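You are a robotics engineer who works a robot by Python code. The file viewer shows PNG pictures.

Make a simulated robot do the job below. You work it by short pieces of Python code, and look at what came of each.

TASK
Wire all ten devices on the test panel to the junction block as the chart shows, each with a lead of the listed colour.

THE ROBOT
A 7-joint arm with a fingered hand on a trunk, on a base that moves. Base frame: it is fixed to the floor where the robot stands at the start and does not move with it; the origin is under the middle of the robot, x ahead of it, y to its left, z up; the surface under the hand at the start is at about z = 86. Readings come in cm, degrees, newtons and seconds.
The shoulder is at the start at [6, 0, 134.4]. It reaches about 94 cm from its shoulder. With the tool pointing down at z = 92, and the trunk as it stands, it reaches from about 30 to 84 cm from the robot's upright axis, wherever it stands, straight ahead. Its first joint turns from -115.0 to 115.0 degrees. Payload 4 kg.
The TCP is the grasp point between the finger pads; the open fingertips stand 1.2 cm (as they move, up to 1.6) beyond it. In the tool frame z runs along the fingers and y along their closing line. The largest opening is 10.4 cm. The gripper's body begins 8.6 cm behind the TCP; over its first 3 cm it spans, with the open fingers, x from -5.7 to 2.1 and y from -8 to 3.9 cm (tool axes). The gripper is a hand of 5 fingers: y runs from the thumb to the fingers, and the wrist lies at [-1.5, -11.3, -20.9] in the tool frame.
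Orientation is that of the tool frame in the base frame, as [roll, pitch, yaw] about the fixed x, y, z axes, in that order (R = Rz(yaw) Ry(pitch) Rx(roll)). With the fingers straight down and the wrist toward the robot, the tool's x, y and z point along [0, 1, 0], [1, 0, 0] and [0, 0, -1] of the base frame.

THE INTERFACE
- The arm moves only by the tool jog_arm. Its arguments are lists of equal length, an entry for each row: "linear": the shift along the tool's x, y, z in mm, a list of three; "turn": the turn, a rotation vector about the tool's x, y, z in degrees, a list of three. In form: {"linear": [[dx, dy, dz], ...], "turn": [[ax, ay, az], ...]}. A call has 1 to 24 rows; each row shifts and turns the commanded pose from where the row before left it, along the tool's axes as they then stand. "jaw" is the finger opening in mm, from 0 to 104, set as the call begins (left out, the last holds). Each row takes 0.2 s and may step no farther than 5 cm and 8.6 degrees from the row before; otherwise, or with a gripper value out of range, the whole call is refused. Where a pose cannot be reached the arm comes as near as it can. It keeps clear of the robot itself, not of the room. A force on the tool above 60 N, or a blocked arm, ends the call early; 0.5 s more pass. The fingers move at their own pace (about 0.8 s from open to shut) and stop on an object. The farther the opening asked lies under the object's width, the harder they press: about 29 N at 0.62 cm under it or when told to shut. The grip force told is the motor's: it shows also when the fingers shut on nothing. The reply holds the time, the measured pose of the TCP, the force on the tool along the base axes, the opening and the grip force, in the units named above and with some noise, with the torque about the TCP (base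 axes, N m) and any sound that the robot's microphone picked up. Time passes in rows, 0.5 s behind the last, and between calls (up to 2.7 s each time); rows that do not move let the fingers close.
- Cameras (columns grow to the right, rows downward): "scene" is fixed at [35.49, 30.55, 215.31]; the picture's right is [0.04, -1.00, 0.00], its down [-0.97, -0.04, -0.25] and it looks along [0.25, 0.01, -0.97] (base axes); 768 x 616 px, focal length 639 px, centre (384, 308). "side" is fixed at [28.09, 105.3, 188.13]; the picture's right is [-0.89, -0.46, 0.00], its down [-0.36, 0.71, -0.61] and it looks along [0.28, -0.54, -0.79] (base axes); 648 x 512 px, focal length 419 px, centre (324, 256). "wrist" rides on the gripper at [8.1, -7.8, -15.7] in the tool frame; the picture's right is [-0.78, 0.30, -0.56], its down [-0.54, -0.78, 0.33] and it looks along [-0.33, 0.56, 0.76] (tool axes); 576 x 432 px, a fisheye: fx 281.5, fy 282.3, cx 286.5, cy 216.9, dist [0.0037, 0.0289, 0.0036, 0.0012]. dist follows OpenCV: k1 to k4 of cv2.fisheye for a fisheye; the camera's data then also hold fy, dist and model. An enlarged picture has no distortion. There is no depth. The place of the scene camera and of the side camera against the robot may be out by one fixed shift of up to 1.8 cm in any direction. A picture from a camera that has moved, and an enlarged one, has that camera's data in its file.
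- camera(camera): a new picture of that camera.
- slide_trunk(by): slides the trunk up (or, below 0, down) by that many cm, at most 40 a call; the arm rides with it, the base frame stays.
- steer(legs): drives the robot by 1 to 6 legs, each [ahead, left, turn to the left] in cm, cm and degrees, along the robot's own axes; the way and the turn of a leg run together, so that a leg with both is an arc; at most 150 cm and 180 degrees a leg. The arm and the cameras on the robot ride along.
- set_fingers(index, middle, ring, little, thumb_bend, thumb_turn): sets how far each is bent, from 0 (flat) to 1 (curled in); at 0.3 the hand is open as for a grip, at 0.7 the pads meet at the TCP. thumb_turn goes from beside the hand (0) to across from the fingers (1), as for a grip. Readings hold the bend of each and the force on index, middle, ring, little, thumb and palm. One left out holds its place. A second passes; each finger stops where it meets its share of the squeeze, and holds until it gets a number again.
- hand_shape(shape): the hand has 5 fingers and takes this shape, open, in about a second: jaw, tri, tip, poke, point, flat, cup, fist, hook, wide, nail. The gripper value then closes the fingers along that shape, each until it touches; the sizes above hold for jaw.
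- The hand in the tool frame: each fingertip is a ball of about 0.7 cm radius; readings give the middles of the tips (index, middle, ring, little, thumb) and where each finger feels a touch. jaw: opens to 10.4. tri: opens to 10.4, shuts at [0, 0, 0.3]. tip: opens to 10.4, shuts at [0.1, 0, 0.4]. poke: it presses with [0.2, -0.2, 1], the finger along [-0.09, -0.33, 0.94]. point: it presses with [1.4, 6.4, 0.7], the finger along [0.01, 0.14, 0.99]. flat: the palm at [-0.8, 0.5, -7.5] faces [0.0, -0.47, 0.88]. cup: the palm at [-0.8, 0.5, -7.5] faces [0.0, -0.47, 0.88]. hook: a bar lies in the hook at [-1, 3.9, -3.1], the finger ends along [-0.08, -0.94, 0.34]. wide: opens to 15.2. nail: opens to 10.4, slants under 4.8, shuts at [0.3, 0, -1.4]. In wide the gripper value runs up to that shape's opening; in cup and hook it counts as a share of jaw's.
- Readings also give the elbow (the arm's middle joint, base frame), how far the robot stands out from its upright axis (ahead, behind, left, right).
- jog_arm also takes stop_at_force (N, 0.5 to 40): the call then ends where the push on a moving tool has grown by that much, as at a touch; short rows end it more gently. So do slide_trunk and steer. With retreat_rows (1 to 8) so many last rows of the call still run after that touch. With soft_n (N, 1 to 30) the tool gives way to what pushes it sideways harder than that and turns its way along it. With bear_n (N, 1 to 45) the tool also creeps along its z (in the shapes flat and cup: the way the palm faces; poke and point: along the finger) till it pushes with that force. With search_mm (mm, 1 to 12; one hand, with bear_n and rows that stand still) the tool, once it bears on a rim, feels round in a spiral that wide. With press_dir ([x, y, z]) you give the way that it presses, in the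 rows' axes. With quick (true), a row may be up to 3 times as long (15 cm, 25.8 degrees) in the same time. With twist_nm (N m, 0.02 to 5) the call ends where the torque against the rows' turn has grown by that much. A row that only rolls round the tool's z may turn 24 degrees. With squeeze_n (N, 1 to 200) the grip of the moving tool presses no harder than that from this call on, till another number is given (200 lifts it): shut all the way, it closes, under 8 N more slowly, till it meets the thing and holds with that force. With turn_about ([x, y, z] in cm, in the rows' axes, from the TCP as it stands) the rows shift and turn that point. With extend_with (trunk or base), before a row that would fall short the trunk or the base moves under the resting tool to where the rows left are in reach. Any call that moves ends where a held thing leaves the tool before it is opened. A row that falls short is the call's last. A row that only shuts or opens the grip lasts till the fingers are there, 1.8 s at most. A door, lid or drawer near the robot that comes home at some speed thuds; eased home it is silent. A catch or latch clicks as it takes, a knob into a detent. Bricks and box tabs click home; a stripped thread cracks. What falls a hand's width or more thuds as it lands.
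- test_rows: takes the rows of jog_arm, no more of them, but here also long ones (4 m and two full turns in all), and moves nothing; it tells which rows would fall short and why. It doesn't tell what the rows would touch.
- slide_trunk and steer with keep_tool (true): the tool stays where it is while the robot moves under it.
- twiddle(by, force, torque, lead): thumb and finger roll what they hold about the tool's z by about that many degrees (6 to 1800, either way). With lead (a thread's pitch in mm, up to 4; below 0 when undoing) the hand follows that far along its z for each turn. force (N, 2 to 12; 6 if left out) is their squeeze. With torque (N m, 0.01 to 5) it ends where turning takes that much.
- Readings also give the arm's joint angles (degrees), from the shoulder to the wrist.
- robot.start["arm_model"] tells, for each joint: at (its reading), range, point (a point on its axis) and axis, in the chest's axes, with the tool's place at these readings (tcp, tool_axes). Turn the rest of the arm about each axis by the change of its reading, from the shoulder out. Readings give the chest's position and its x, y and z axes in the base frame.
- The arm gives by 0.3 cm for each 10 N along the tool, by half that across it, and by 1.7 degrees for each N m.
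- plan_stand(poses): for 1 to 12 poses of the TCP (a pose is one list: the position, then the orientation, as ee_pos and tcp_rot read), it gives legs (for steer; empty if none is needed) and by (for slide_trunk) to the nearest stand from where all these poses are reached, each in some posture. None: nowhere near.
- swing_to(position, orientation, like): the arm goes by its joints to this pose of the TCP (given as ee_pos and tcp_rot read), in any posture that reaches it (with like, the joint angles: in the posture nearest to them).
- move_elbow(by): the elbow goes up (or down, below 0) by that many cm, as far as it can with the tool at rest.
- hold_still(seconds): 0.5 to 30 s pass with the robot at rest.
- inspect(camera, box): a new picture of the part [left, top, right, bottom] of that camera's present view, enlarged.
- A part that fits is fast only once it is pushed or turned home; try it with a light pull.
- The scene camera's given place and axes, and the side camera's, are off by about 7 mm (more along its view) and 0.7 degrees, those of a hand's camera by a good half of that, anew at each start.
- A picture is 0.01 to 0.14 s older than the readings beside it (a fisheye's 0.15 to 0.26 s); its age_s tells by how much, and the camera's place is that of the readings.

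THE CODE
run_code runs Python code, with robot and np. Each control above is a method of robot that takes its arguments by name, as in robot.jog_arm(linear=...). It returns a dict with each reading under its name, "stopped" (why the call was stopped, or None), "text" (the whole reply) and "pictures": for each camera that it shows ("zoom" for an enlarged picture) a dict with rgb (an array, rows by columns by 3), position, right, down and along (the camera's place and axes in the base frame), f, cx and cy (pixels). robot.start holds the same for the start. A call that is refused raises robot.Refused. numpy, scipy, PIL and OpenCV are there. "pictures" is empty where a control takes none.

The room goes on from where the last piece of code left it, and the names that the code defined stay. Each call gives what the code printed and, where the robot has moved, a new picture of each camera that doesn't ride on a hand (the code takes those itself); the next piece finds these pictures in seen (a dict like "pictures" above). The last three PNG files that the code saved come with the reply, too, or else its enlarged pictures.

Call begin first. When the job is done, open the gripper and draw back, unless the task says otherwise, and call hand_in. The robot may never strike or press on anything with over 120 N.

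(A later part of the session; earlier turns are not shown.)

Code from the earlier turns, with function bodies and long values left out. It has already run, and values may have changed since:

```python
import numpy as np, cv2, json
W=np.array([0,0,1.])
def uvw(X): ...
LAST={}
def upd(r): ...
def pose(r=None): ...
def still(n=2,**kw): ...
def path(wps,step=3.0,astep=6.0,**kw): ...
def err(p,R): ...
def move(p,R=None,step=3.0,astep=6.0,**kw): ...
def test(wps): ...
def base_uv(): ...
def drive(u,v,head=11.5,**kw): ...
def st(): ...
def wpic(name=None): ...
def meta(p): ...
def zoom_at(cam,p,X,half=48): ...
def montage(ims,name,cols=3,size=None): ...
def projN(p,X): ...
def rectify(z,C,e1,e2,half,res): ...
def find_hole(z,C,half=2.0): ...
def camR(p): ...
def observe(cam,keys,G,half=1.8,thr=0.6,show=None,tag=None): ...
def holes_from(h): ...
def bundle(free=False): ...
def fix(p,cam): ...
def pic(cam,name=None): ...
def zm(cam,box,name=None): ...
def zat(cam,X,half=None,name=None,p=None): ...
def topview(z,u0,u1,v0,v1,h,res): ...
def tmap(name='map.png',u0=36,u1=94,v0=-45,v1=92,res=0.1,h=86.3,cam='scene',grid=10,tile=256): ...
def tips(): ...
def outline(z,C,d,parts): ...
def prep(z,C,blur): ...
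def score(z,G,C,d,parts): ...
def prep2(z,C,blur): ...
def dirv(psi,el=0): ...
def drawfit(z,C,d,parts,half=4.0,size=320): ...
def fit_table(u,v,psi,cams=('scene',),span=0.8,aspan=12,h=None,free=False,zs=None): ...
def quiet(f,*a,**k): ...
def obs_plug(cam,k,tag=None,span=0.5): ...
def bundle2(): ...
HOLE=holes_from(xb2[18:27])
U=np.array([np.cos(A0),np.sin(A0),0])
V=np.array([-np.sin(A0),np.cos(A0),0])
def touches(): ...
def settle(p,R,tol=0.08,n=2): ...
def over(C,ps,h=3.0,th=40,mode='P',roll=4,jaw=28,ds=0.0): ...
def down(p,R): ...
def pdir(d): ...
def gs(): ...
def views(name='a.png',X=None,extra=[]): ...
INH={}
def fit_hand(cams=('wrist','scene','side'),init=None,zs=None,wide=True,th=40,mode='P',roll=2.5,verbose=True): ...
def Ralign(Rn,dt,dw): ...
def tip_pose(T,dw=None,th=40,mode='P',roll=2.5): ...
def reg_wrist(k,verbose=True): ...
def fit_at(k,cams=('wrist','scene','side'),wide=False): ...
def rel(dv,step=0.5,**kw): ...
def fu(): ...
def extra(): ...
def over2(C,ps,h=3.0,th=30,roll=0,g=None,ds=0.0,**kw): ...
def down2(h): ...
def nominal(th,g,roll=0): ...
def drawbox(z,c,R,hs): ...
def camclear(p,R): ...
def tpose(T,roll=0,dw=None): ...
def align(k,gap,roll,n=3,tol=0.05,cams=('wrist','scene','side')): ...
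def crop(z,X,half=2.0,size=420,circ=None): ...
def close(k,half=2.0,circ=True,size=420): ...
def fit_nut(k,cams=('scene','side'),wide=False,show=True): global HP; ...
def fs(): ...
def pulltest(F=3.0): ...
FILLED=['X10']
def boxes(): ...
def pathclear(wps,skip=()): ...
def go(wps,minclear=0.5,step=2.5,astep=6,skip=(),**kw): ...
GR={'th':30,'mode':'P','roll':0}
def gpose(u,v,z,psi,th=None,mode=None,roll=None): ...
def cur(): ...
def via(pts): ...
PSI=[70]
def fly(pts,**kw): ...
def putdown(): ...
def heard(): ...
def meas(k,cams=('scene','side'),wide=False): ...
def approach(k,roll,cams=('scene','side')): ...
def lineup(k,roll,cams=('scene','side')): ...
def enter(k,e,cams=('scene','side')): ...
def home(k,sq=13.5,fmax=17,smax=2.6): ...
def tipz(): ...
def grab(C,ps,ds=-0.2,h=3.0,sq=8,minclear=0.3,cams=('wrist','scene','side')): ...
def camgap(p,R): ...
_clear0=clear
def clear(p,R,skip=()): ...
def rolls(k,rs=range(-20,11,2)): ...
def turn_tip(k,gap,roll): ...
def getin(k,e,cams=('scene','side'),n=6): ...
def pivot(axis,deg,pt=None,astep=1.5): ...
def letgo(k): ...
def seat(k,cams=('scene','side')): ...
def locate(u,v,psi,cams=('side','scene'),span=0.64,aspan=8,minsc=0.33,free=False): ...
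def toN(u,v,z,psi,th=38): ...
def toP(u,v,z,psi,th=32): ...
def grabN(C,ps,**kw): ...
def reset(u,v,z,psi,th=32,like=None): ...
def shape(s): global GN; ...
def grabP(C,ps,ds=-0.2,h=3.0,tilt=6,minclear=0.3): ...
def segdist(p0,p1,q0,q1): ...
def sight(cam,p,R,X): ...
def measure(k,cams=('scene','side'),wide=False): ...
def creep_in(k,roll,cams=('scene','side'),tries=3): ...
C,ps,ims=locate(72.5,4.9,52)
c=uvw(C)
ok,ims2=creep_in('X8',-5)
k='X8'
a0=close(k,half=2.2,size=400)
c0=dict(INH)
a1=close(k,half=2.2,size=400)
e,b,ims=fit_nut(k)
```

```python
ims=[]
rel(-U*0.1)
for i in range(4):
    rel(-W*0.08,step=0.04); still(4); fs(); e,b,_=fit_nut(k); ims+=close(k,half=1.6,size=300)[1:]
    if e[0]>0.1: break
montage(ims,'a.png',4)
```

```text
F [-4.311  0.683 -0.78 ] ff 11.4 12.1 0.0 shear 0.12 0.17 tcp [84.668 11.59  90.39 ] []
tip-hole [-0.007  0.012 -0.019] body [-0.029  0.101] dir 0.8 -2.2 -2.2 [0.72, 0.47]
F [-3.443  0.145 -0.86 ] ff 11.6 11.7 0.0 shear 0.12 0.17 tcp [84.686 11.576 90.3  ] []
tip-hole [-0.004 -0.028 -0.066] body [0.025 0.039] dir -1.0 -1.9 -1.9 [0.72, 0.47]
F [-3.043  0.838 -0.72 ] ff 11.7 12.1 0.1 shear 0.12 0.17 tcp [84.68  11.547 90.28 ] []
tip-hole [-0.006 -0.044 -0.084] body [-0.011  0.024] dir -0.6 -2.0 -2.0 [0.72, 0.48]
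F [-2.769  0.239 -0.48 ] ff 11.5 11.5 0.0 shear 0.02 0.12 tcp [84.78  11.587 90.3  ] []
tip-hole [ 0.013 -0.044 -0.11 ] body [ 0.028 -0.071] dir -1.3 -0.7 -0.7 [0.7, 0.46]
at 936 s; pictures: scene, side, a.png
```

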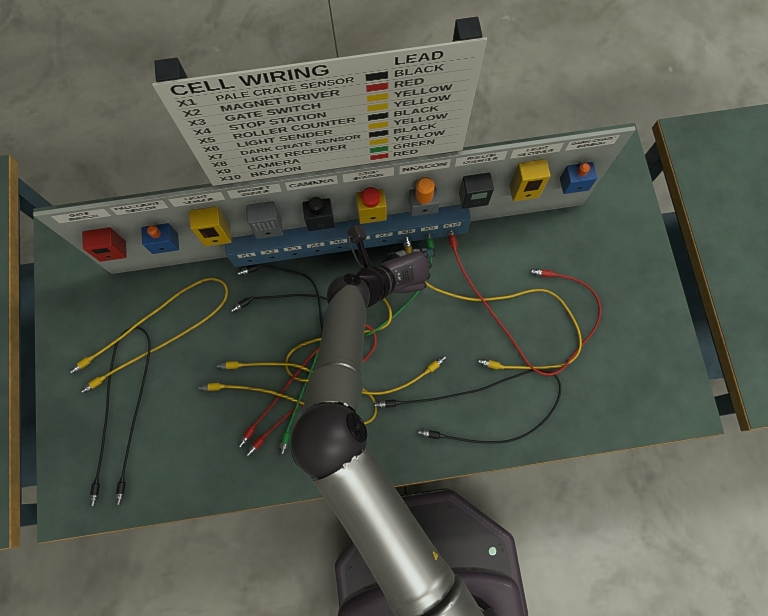

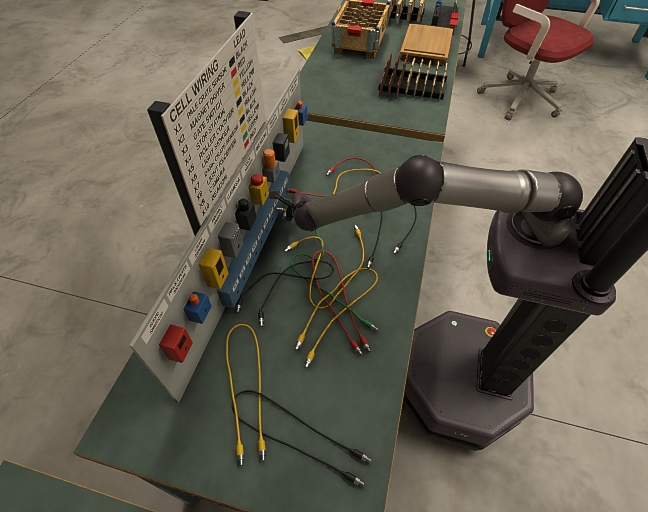

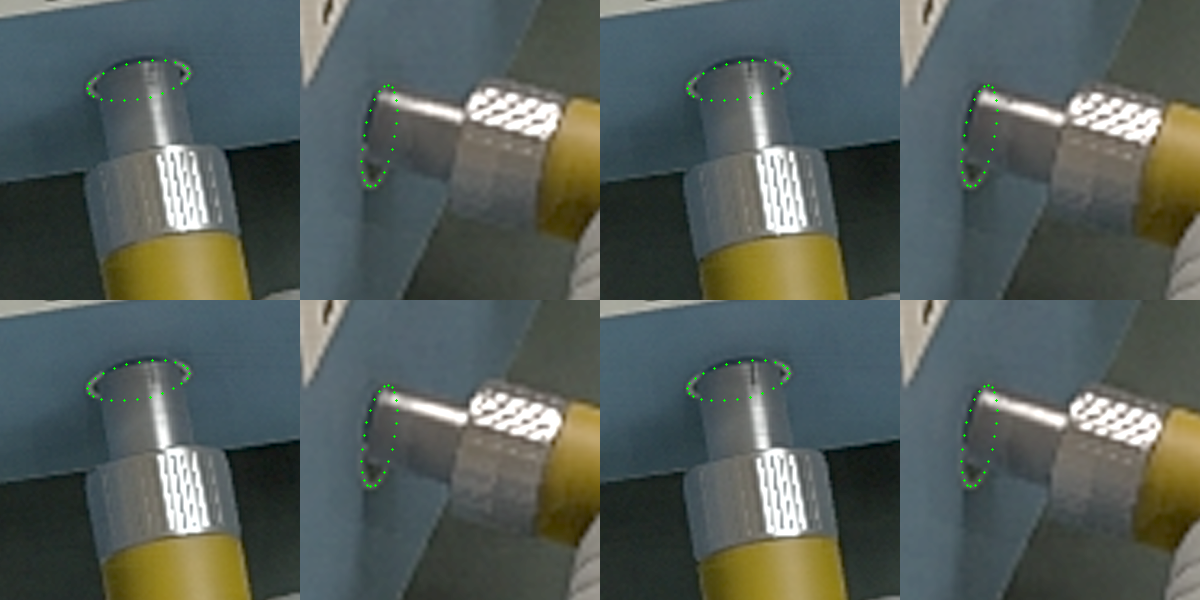

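```python
ims=[]
rel(-U*0.07)
for i in range(4):
    rel(-W*0.1+V*0.04,step=0.05); still(4); fs(); e,b,_=fit_nut(k); ims+=close(k,half=1.6,size=300)[1:]
    if e[0]>0.1: break
montage(ims,'a.png',4)
```

```text
F [-3.493 -1.03  -0.45 ] ff 11.2 10.2 0.1 shear 0.20 0.23 tcp [84.651 11.604 90.11 ] []
tip-hole [ 0.037 -0.035 -0.138] body [ 0.033 -0.185] dir -1.2 0.8 0.8 [0.71, 0.47]
F [-3.307 -0.527 -0.29 ] ff 11.5 11.4 0.0 shear 0.09 0.23 tcp [84.72  11.498 90.05 ] []
tip-hole [ 0.042 -0.021 -0.144] body [ 0.034 -0.21 ] dir -1.0 1.2 1.2 [0.72, 0.47]
F [-3.454 -0.742  0.09 ] ff 12.0 11.1 0.0 shear 0.08 0.24 tcp [84.73 11.69 89.94] []
tip-hole [ 0.056 -0.032 -0.149] body [ 0.109 -0.281] dir -2.5 2.4 2.4 [0.72, 0.45]
F [-0.238 -0.063  0.43 ] ff 5.6 5.6 0.0 shear -0.12 -0.06 tcp [84.82  11.681 89.84 ] []
tip-hole [ 0.131 -0.052 -0.389] body [ 0.16  -0.485] dir -3.8 1.7 1.7 [0.73, 0.45]
at 943 s; pictures: scene, side, a.png
```

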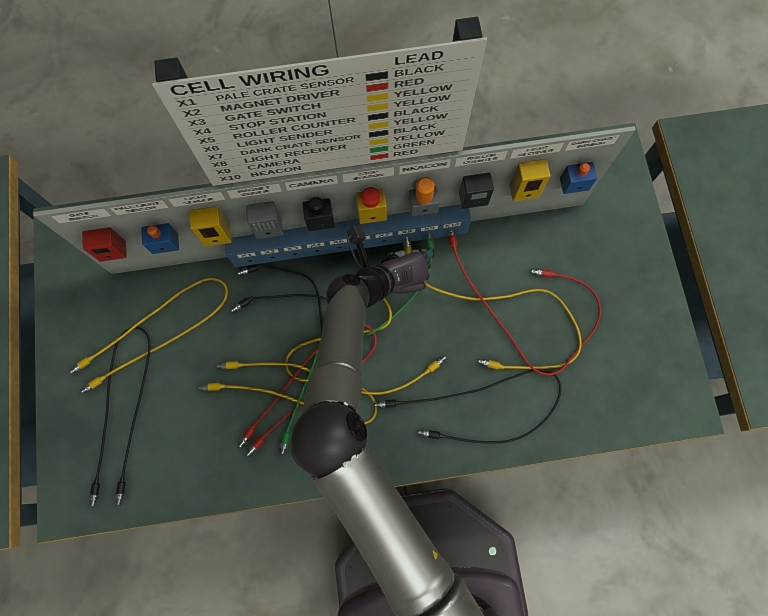

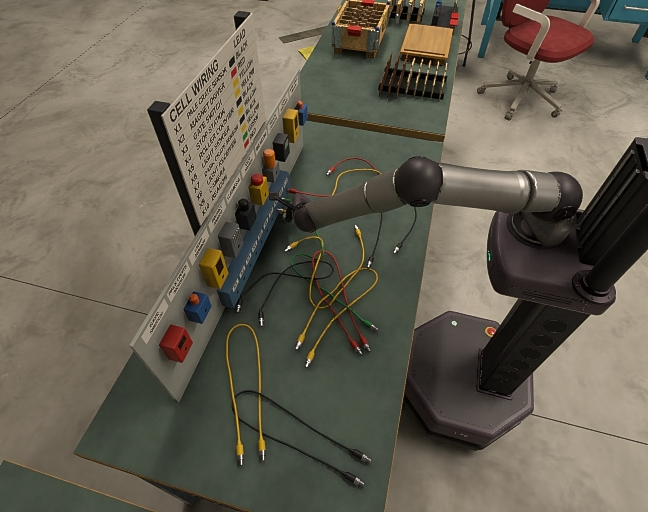

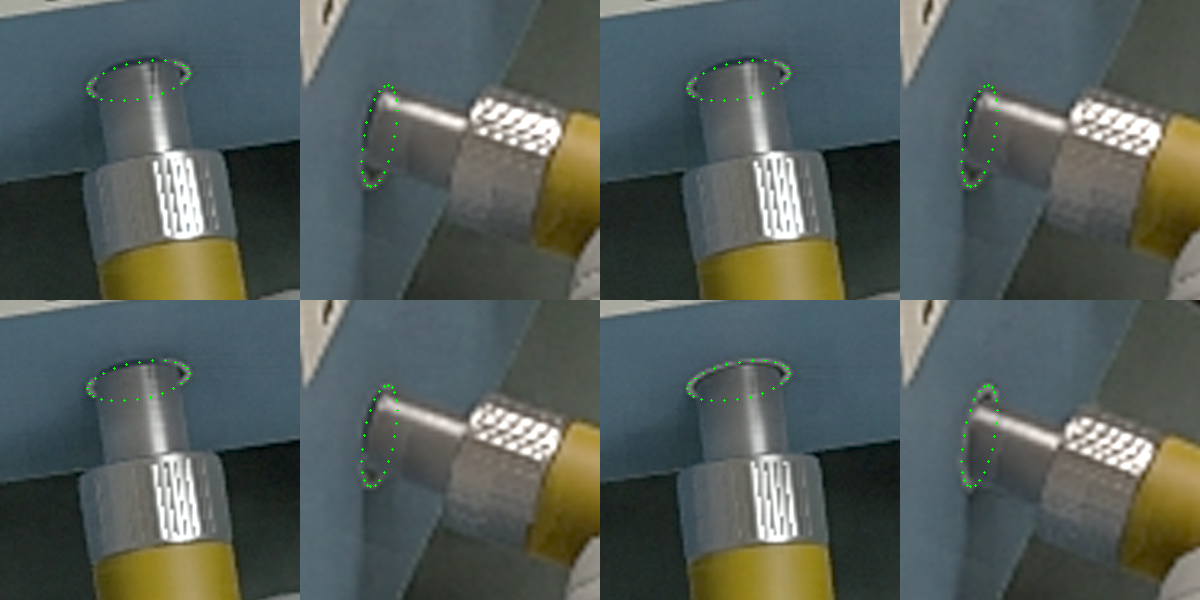

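```python
rel(U*0.15); 
for i in range(3):
    e,b,_=fit_nut(k)
    if np.hypot(b[1],b[2])<0.08: break
    rel(U*0.05-V*b[1]*0.8-W*b[2]*0.8,step=0.06); still(3); fs()
p,R=pose(); print(camgap(p+U*1.3,R),_clear0(p+U*1.3,R))
a=close(k,half=2.2,size=300)
if camgap(p+U*1.3,R)[0]>0.3 and e[0]>0.22:
    snap=home(k); print(snap)
montage(a+close(k,half=2.2,size=300,circ=False),'a.png',3)
```

```text
tip-hole [ 0.149 -0.053 -0.371] body [ 0.15  -0.531] dir -3.7 2.9 2.9 [0.73, 0.45]
F [-2.824 -0.27  -0.46 ] ff 11.6 10.8 0.0 shear -0.08 0.08 tcp [84.894 11.645 90.24 ] []
tip-hole [ 0.248 -0.017 -0.274] body [ 0.041 -0.256] dir -1.0 -0.3 -0.3 [0.7, 0.46]
F [-2.547  0.377 -0.82 ] ff 11.3 11.2 0.0 shear -0.05 0.12 tcp [84.948 11.706 90.41 ] []
tip-hole [ 0.233 -0.025 -0.29 ] body [ 0.061 -0.039] dir -1.6 -4.5 -4.5 [0.71, 0.46]
(0.75, 'STOP') (0.8, 'inD', 'plugX9')
  push -4.4/0.6/-0.8 -4.0/0.4/-0.8 -7.0/0.7/-1.0 -8.4/0.7/-0.9 -9.5/1.9/-0.8 -9.8/1.2/-0.7 -11.0/1.4/-0.6 -11.0/1.0/-0.6 -11.1/1.2/-0.7 -13.3/2.3/-0.8 -12.6/1.9/0.1 -12.9/2.8/0.1 -12.9/1.6/0.3 -12.5/1.2/0.0 -8.8/1.5/1.0 -11.0/2.1/1.6 -12.0/3.6/1.4 -13.3/4.1/1.9
F [-13.33    4.072   1.95 ] ff 14.0 18.2 0.1 shear 0.27 0.24 tcp [87.267 11.662 90.31 ] []
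False
at 972 s; pictures: scene, side, a.png
```

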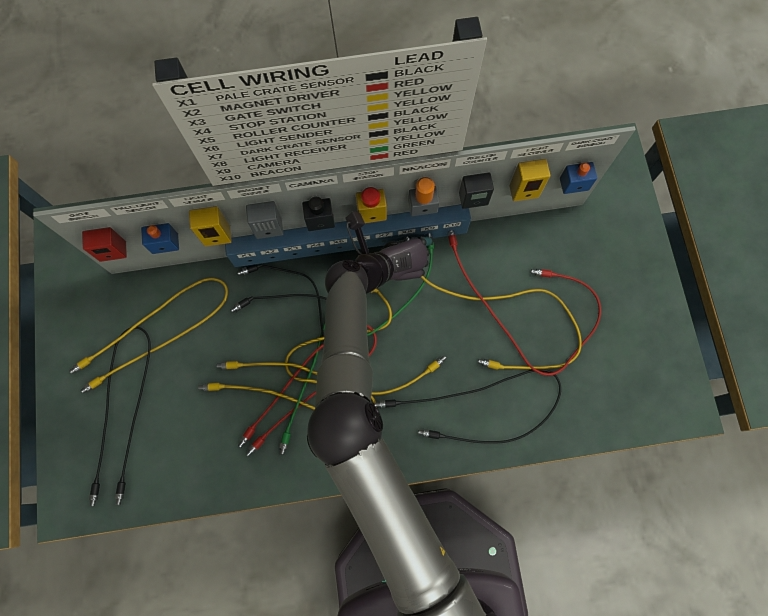

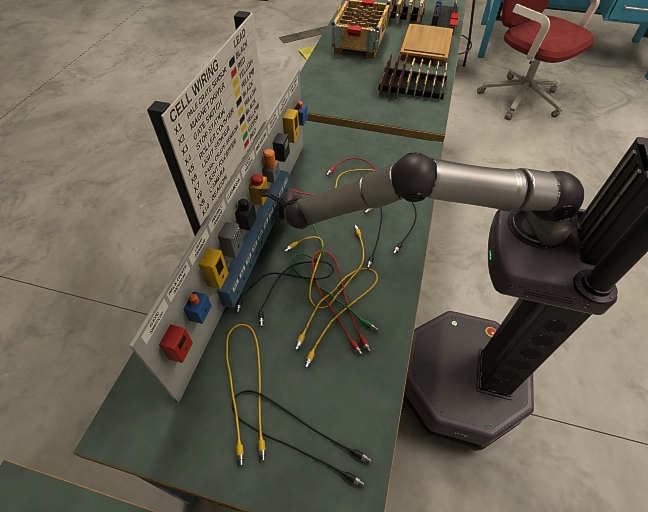

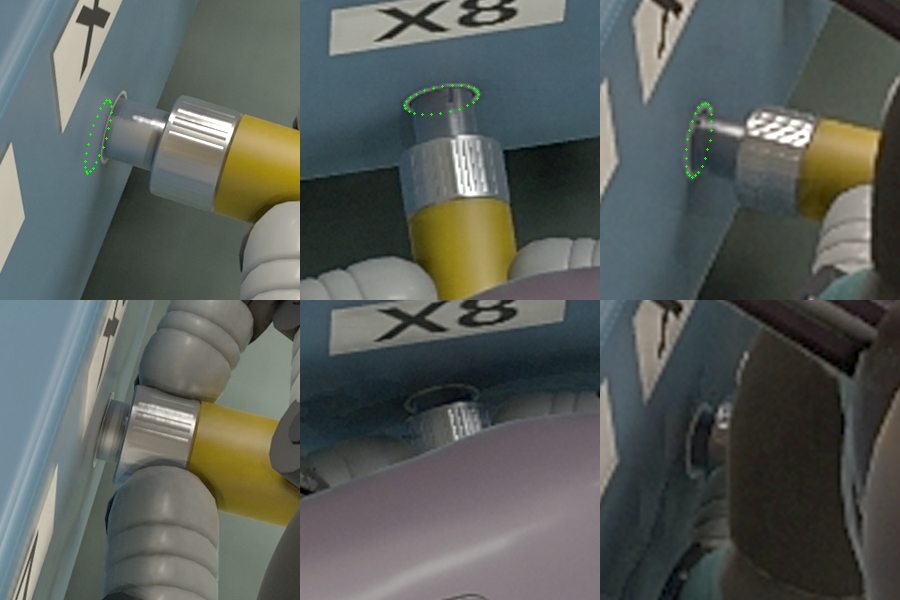

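```python
print(camgap(*pose()),tips()[[0,4]],touches())
rel(-U*0.5,step=0.1); still(3); fs()
still(3,jaw=19); fs(); print(LAST['finger forces'])
t=tips(); m=(t[0]+t[4])/2; h=uvw(HOLE[k])
rel(U*(83.8-m[0])+V*(h[1]-m[1])+W*0.0,step=0.3,stop_at_force=6); still(3); fs(); print(LAST['finger forces'],tips()[[0,4]])
ims=seat(k)
montage(close(k,half=3.5,size=400,circ=False)+ims,'a.png',3)
```

```text
(-0.22, 'STOP') [[86.784 10.667 91.827]
 [86.518 13.122 91.584]] ['touch: [[0.32, 0.57, -1.18], -, -, -, [0.22, -0.87, -1.25]]']
F [-4.031  2.667  2.08 ] ff 13.5 15.4 0.1 shear 0.20 0.16 tcp [87.051 11.554 90.25 ] []
F [-0.603  0.442  0.33 ] ff 1.3 0.0 0.6 shear 0.01 0.27 tcp [87.2   11.533 90.44 ] []
[1.3, 0.6, 0.0, 0.0, 0.0, 0.0]
F [ 0.039  0.186 -0.1  ] ff 0.0 0.0 0.0 shear 0.06 0.27 tcp [84.49  11.668 90.13 ] []
[0.0, 0.0, 0.1, 0.0, 0.0, 0.0] [[84.028 10.08  91.532]
 [83.97  13.507 91.263]]
  seat X8 gap 0.38 score 0.37
at 980 s; pictures: scene, side, a.png
```

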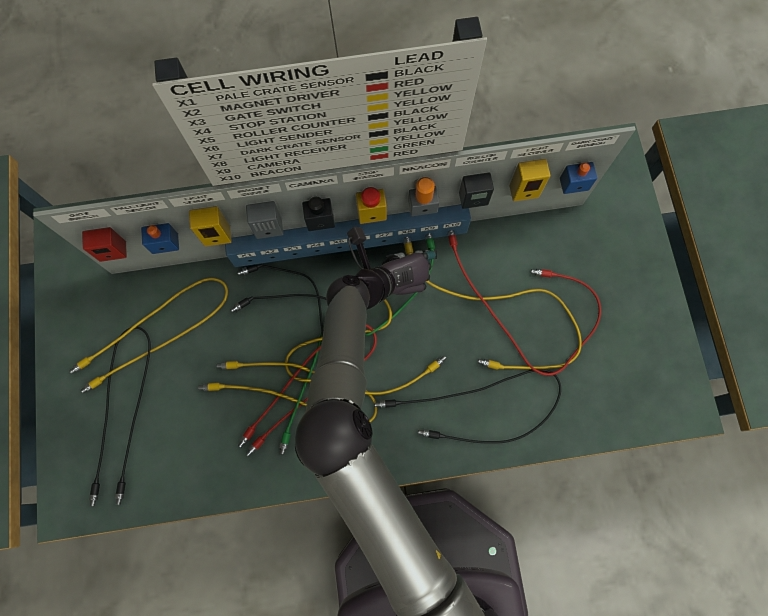

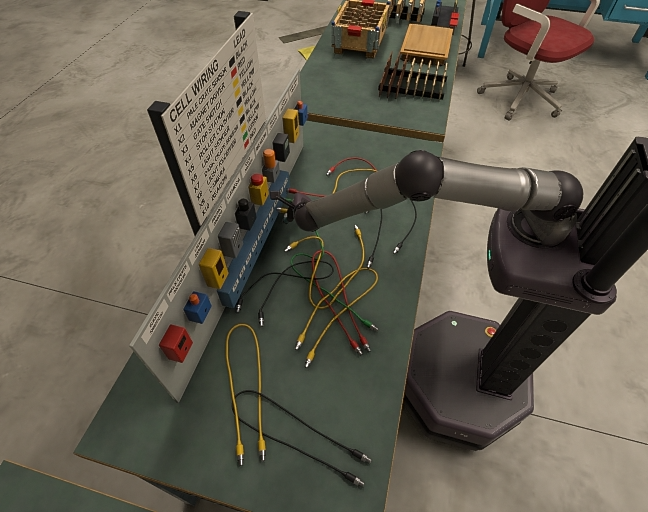

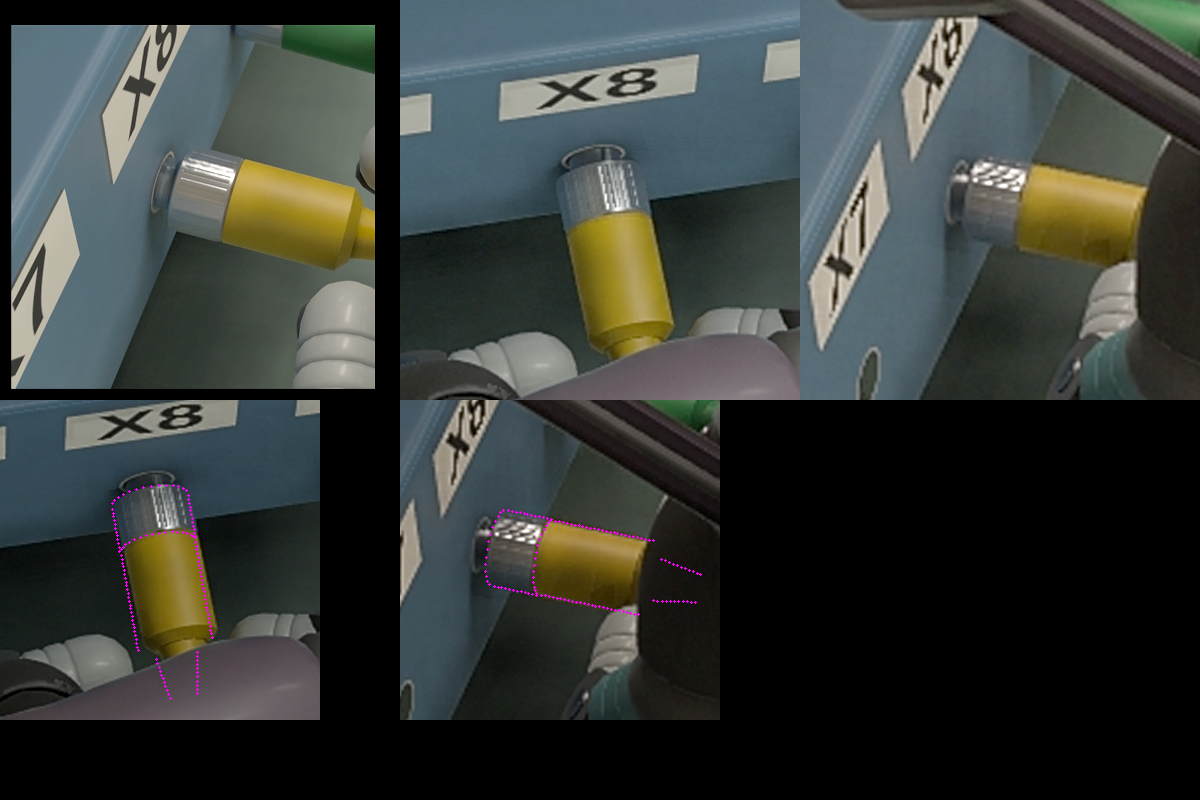

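```python
def home(k,sq=14,fmax=19,smax=1.9):
    still(3,jaw=0,squeeze_n=sq); s=0; log=[]; snap=False
    while s<smax:
        p,R=pose()
        if camgap(p+U*0.15,R)[0]<0.15 or max(tips()[[0,4],0])>86.55: print('  no room left'); break
        r=rel(U*0.15,step=0.05); h=heard(); st_=r['stopped']; still(2); h+=heard(); s+=0.15; f=fu()
        log.append('%.1f/%.1f/%.1f'%tuple(f))
        if h: print('  ',h,'at %.2f'%s)
        if any('snap' in x for x in h): snap=True; break
        if st_ or f[0]<-fmax or np.hypot(f[1],f[2])>5: break
    print('  push',' '.join(log)); fs(); return snap
rel(-U*0.35+W*0.03); still(4,jaw=0,squeeze_n=12); fs(); gs()
snap=home(k,sq=13); print(snap); gs()
montage(close(k,half=3.5,size=400,circ=False),'a.png',3)
```

```text
F [-1.928 -0.824 -0.11 ] ff 7.4 0.4 0.0 shear 0.18 0.12 tcp [83.994 11.639 90.22 ] []
t 982.4 w 0.22 ff [7.4, 0.0, 0.0, 0.0, 0.4, 0.0] tips [0.52, 0.48, -1.48] [0.31, -0.88, -1.62] ['touch: [[0.95, 0.05, -0.97], -, -, -, [0.84, -0.41, -0.94]]'] F [-1.72, -1.2, -0.11]
   ['heard: snap'] at 0.15
  push -5.9/-2.6/0.4
F [-5.883 -2.647  0.38 ] ff 2.0 1.5 0.0 shear 0.20 0.06 tcp [84.257 11.676 90.23 ] []
True
t 984.8 w 0.0 ff [2.0, 0.0, 0.0, 0.1, 1.5, 0.1] tips [0.51, 0.29, -1.45] [0.31, -0.7, -1.61] ['touch: [[0.83, -0.19, -0.89], -, -, -, [0.79, -0.2, -0.88]]'] F [-5.22, -3.79, 0.38]
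at 985 s; pictures: scene, side, a.png
```

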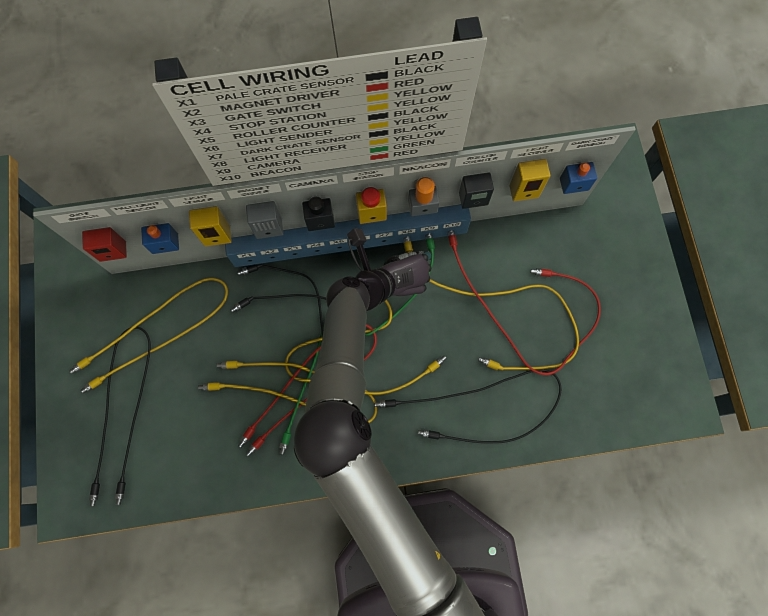

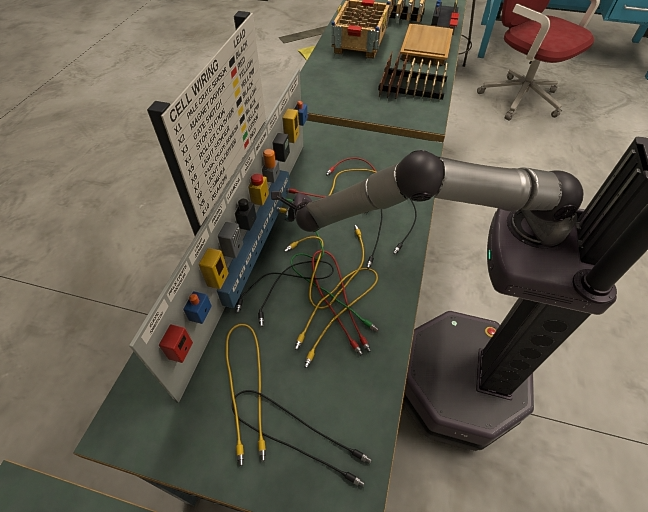

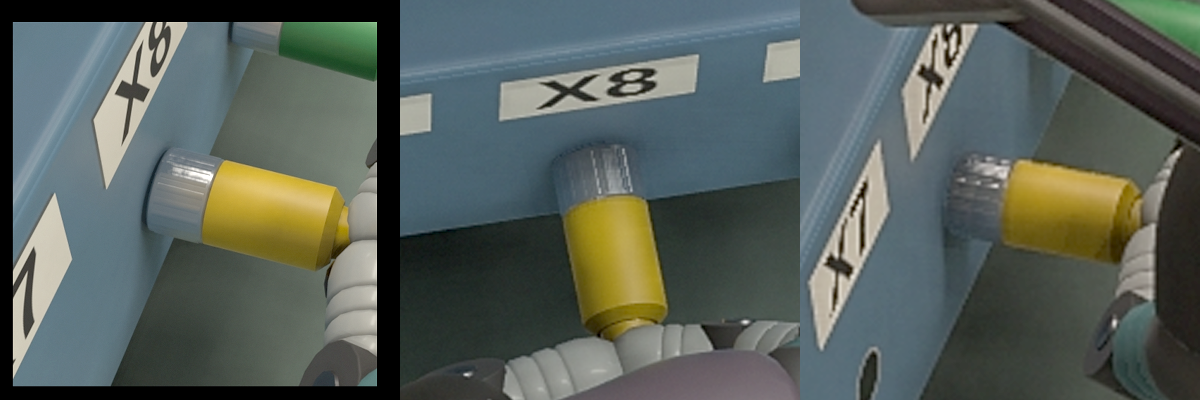

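```python
def away(k):
    still(3,jaw=22); 
    rel(W*1.6-U*0.7,step=0.4,stop_at_force=5); rel(W*2.5-U*6,step=1.5); still(1,jaw=27,squeeze_n=8)
    if k not in FILLED: FILLED.append(k)
    PSI[0]=0; GR.update(mode='P',th=31,roll=0)
rel(-U*0.3); away('X8')
fly([(66,16,102,30),(52,30,104,70)]); st()
ims=seat('X8')+seat('X9'); montage(ims,'a.png',4,(200,200))
m=tmap('b.png',v0=-42,v1=35,u0=40,res=0.07)
```

```text
tcp [ 52.279  30.436 102.64 ] rot [179.5, -31.1, 81.5] q [-87.9, 65.1, -81.1, 142.7, 134.7, 55.6, -48.5] F [-0.1, -0.5, 0.0] w 2.8 base (array([ 9.584, 16.064]), 11.4) elb [ 17.412  47.488 134.51 ]
  seat X8 gap 0.20 score 0.27
  seat X9 gap 0.08 score 0.32
at 994 s; pictures: scene, side, a.png, b.png
```

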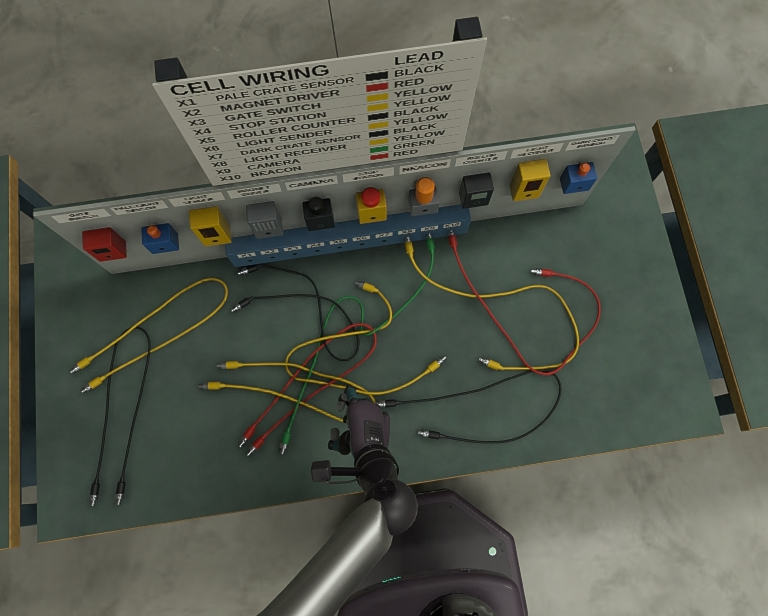

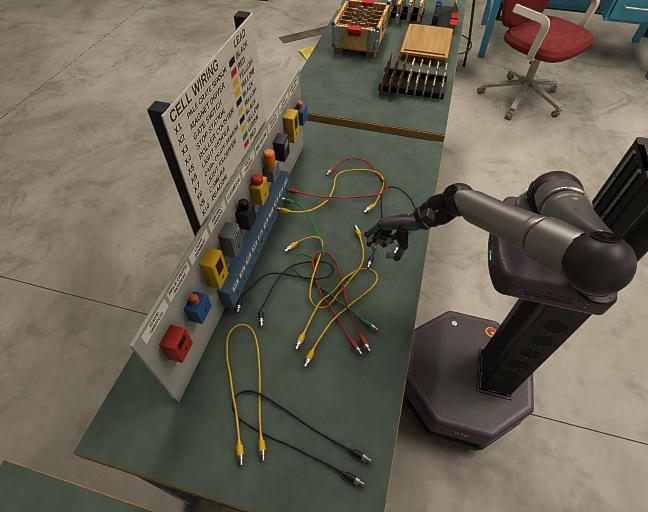

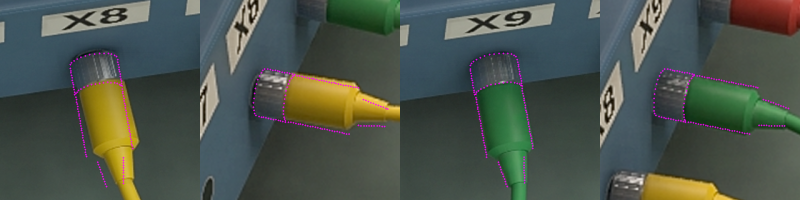

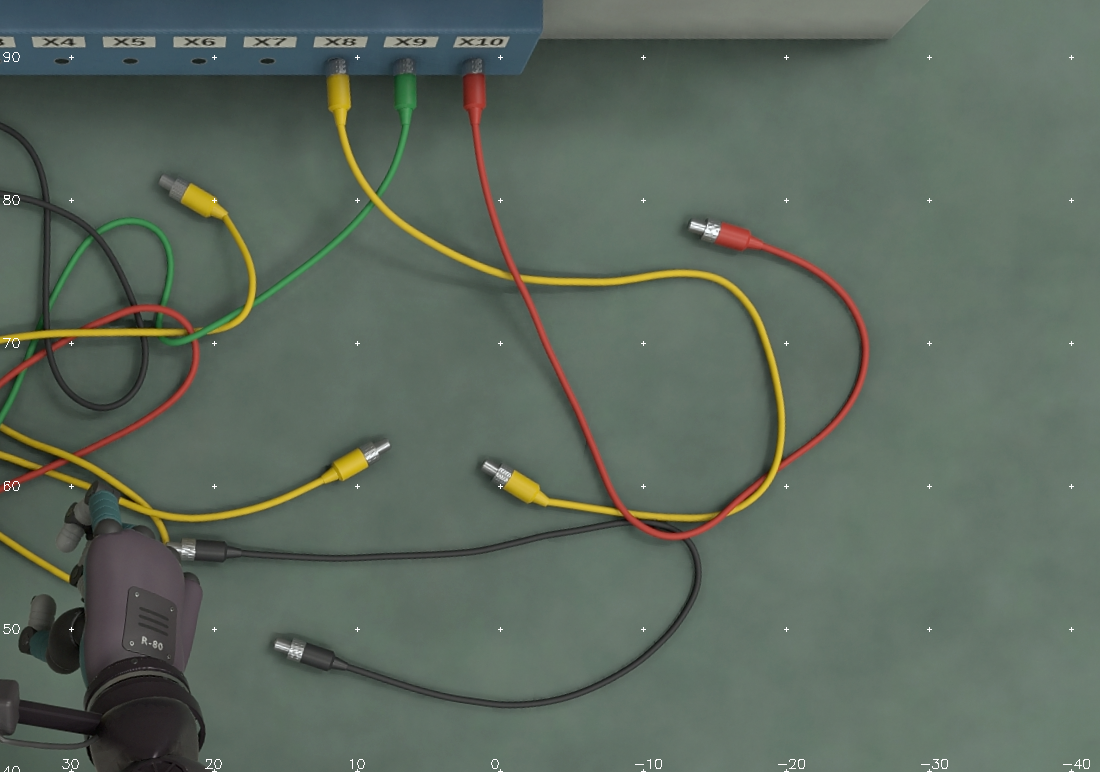

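```python
st()
r=upd(robot.move_elbow(by=22)); st()
print(camgap(*pose()), LAST['trunk travel left (down, up)'])
raw=tmap('map.png',40,94,-40,40,0.07)
```

```text
tcp [ 52.279  30.436 102.64 ] rot [179.5, -31.1, 81.5] q [-87.9, 65.1, -81.1, 142.7, 134.7, 55.6, -48.5] F [-0.1, -0.5, 0.0] w 2.8 base (array([ 9.584, 16.064]), 11.4) elb [ 17.412  47.488 134.51 ]
tcp [ 52.258  30.481 102.62 ] rot [179.6, -31.0, 82.0] q [-60.7, 25.7, -45.2, 142.5, 161.2, 30.4, -103.1] F [0.3, -1.0, 0.4] w 2.8 base (array([ 9.584, 16.064]), 11.4) elb [ 23.432  29.494 151.18 ]
(43.36, 'CAMERAtop') [-77.7, 21.3]
at 996 s; pictures: scene, side, map.png
```

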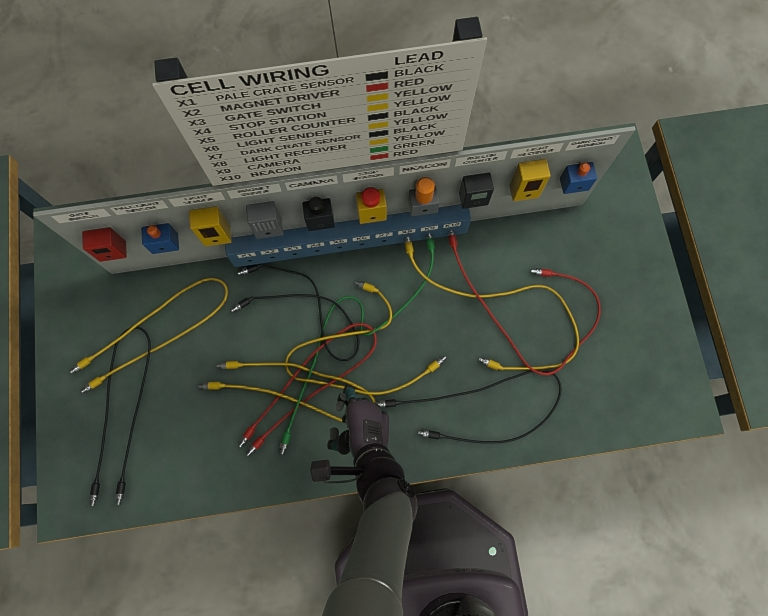

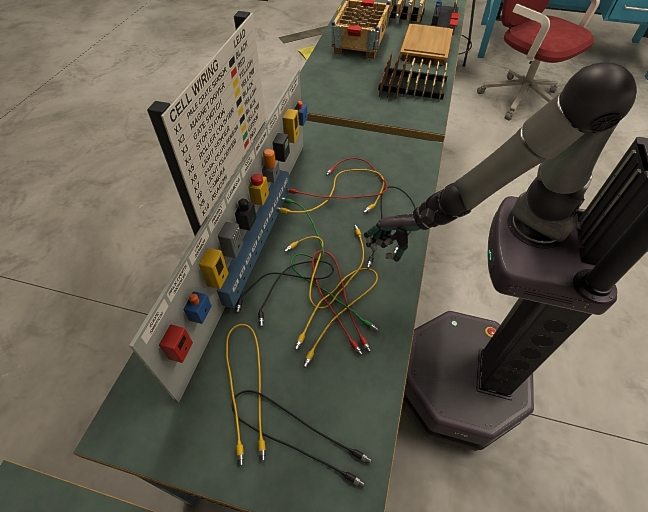

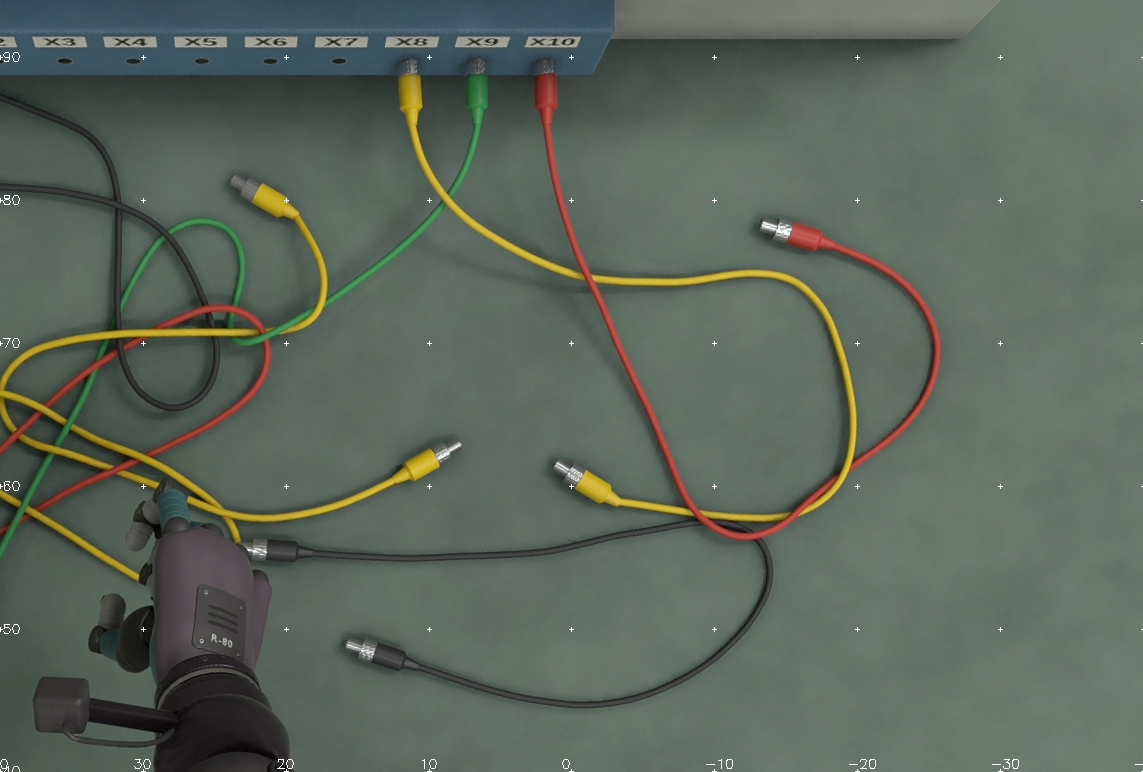

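```python
C,ps,ims=locate(77.5,-16.5,75)
montage(ims,'a.png',2)
c=uvw(C)
print(test([gpose(60,0,100,70),gpose(c[0],c[1],95,ps),gpose(c[0],c[1],86.8,ps)]))
print(clear(*gpose(c[0],c[1],86.8,ps)))
print(rolls('BEACON',range(-14,6,2)))
```

```text
plug [ 77.332 -16.117  86.65 ] psi 73.7 el 0.0 score 0.51
every row is in reach
fingertips at the last pose, as now bent (base frame): [[81.0, -0.1, 86.4], [78.3, -2.6, 88.6], [77.9, -4.3, 88.5], [77.6, -5.6, 88.5], [76.8, 0.2, 86.4]]
(9.8, 'inP', 'panel')
[(-14, 5.51, 1.1), (-12, 5.8, 1.1), (-10, 6.12, 1.1), (-8, 6.46, 1.1), (-6, 6.7, 1.1), (-4, 6.8, 1.1), (-2, 6.91, 1.1), (0, 7.03, 1.1), (2, 7.15, 1.1), (4, 7.27, 1.1)]
at 996 s; pictures: scene, side, a.png
```

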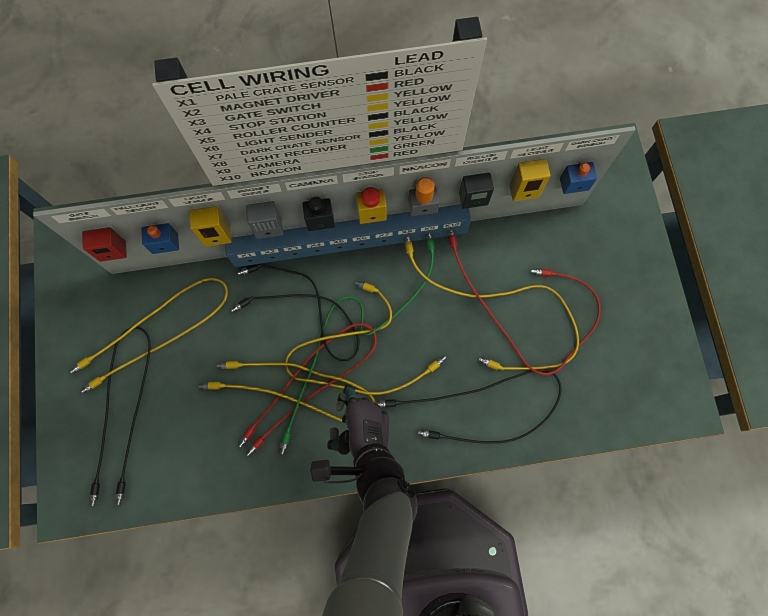

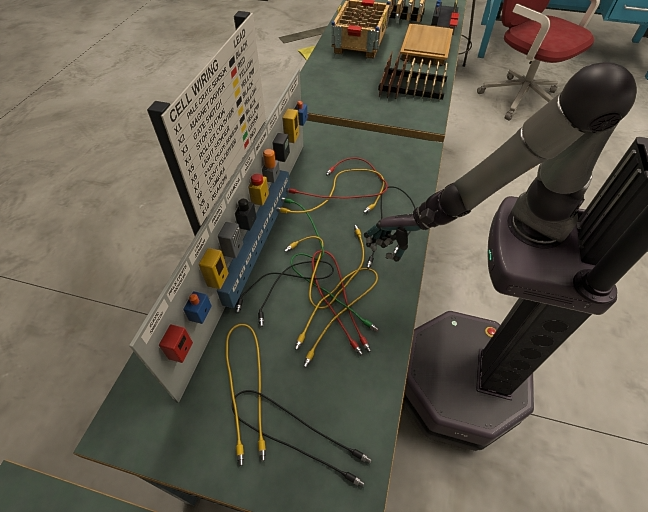

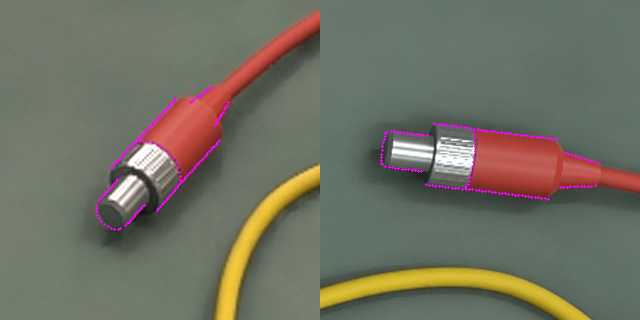

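```python
drive(10,10); 
still(3,jaw=8)
fly([(60,10,102,40),(77.0,-9.5,97,0),(77.0,-9.5,89,0)],step=2)
r=rel(-W*(tipz()-86.95),step=0.5,stop_at_force=3); still(2); print(tips().round(2),LAST['finger forces'],fu())
r=rel(-U*7.5-V*3.5,step=0.7,stop_at_force=5); print(fu())
rel(U*0.5+W*6,step=1.5); still(2,jaw=27)
fly([(66,-5,100,40)],step=2)
raw=tmap('map.png',50,94,-35,20,0.07)
```

```text
[[ 77.14 -10.61  86.95]
 [ 74.5   -9.09  89.12]
 [ 72.71  -8.7   89.  ]
 [ 71.37  -8.66  89.02]
 [ 76.93  -8.32  86.99]] [0.1, 0.1, 0.0, 0.1, 0.0, 0.1] [ 0.077 -0.22   0.16 ]
STOPPED: stopped in row 12: the force on the tool changed by as much as was ask
[0.587 2.329 2.8  ]
at 1016 s; pictures: scene, side, map.png
```

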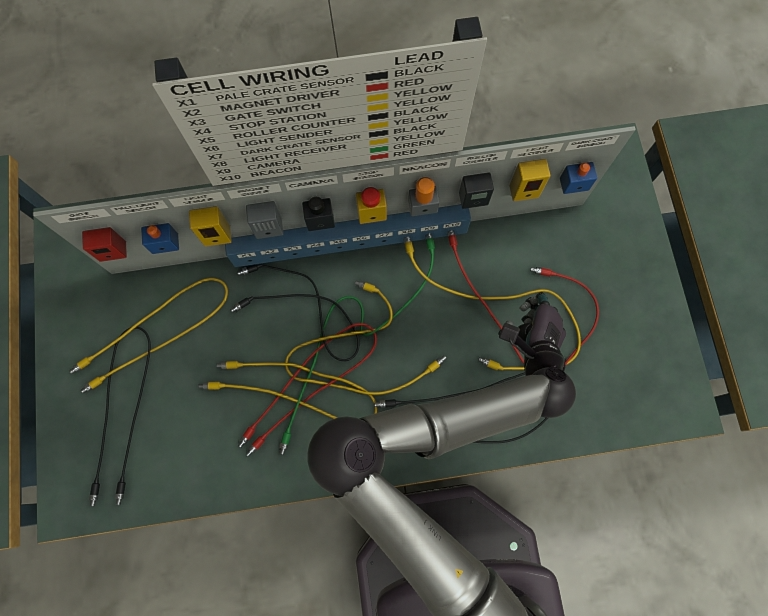

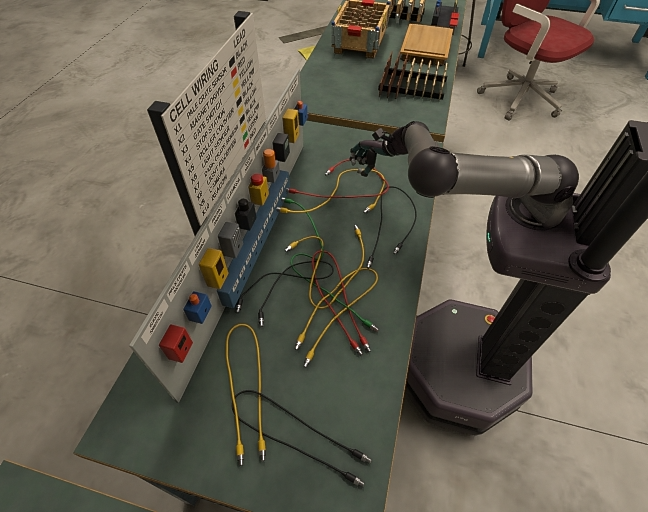

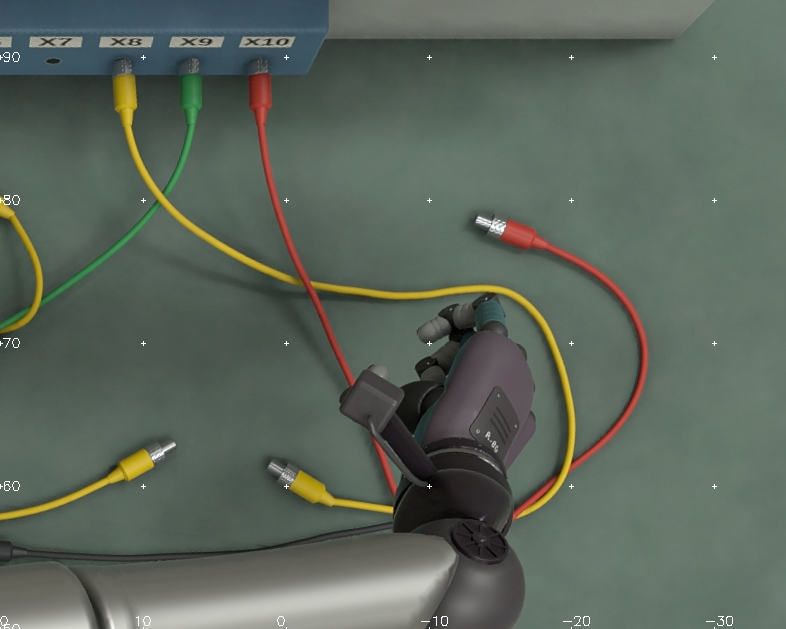

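```python
C,ps,ims0=locate(77.6,-16.1,68)
c=uvw(C)
fly([(c[0],c[1],96,ps)],step=2)
ims=grabP(C,ps,tilt=0)
montage(ims0+ims,'a.png',5)
```

```text
plug [ 77.476 -16.093  86.65 ] psi 69.2 el 0.0 score 0.52
pressed z 86.81 86.88 [0.1, 0.0, 0.0, 0.0, 0.1, 0.0] 4 off [-0.06 -0.1 ]
closed z 86.86 86.98 gap 2.30 [9.9, 0.1, 0.1, 0.0, 8.0, 0.0]
lifted gap 2.39 [8.0, 0.0, 0.0, 0.0, 8.1, 0.0] [ 0.2 -0.2 -0.3]
plug axis above tips -0.44 6] psi 76.4 el 6.2 [0.45, 0.52, 0.63] theta 24.8
at 1033 s; pictures: scene, side, a.png
```

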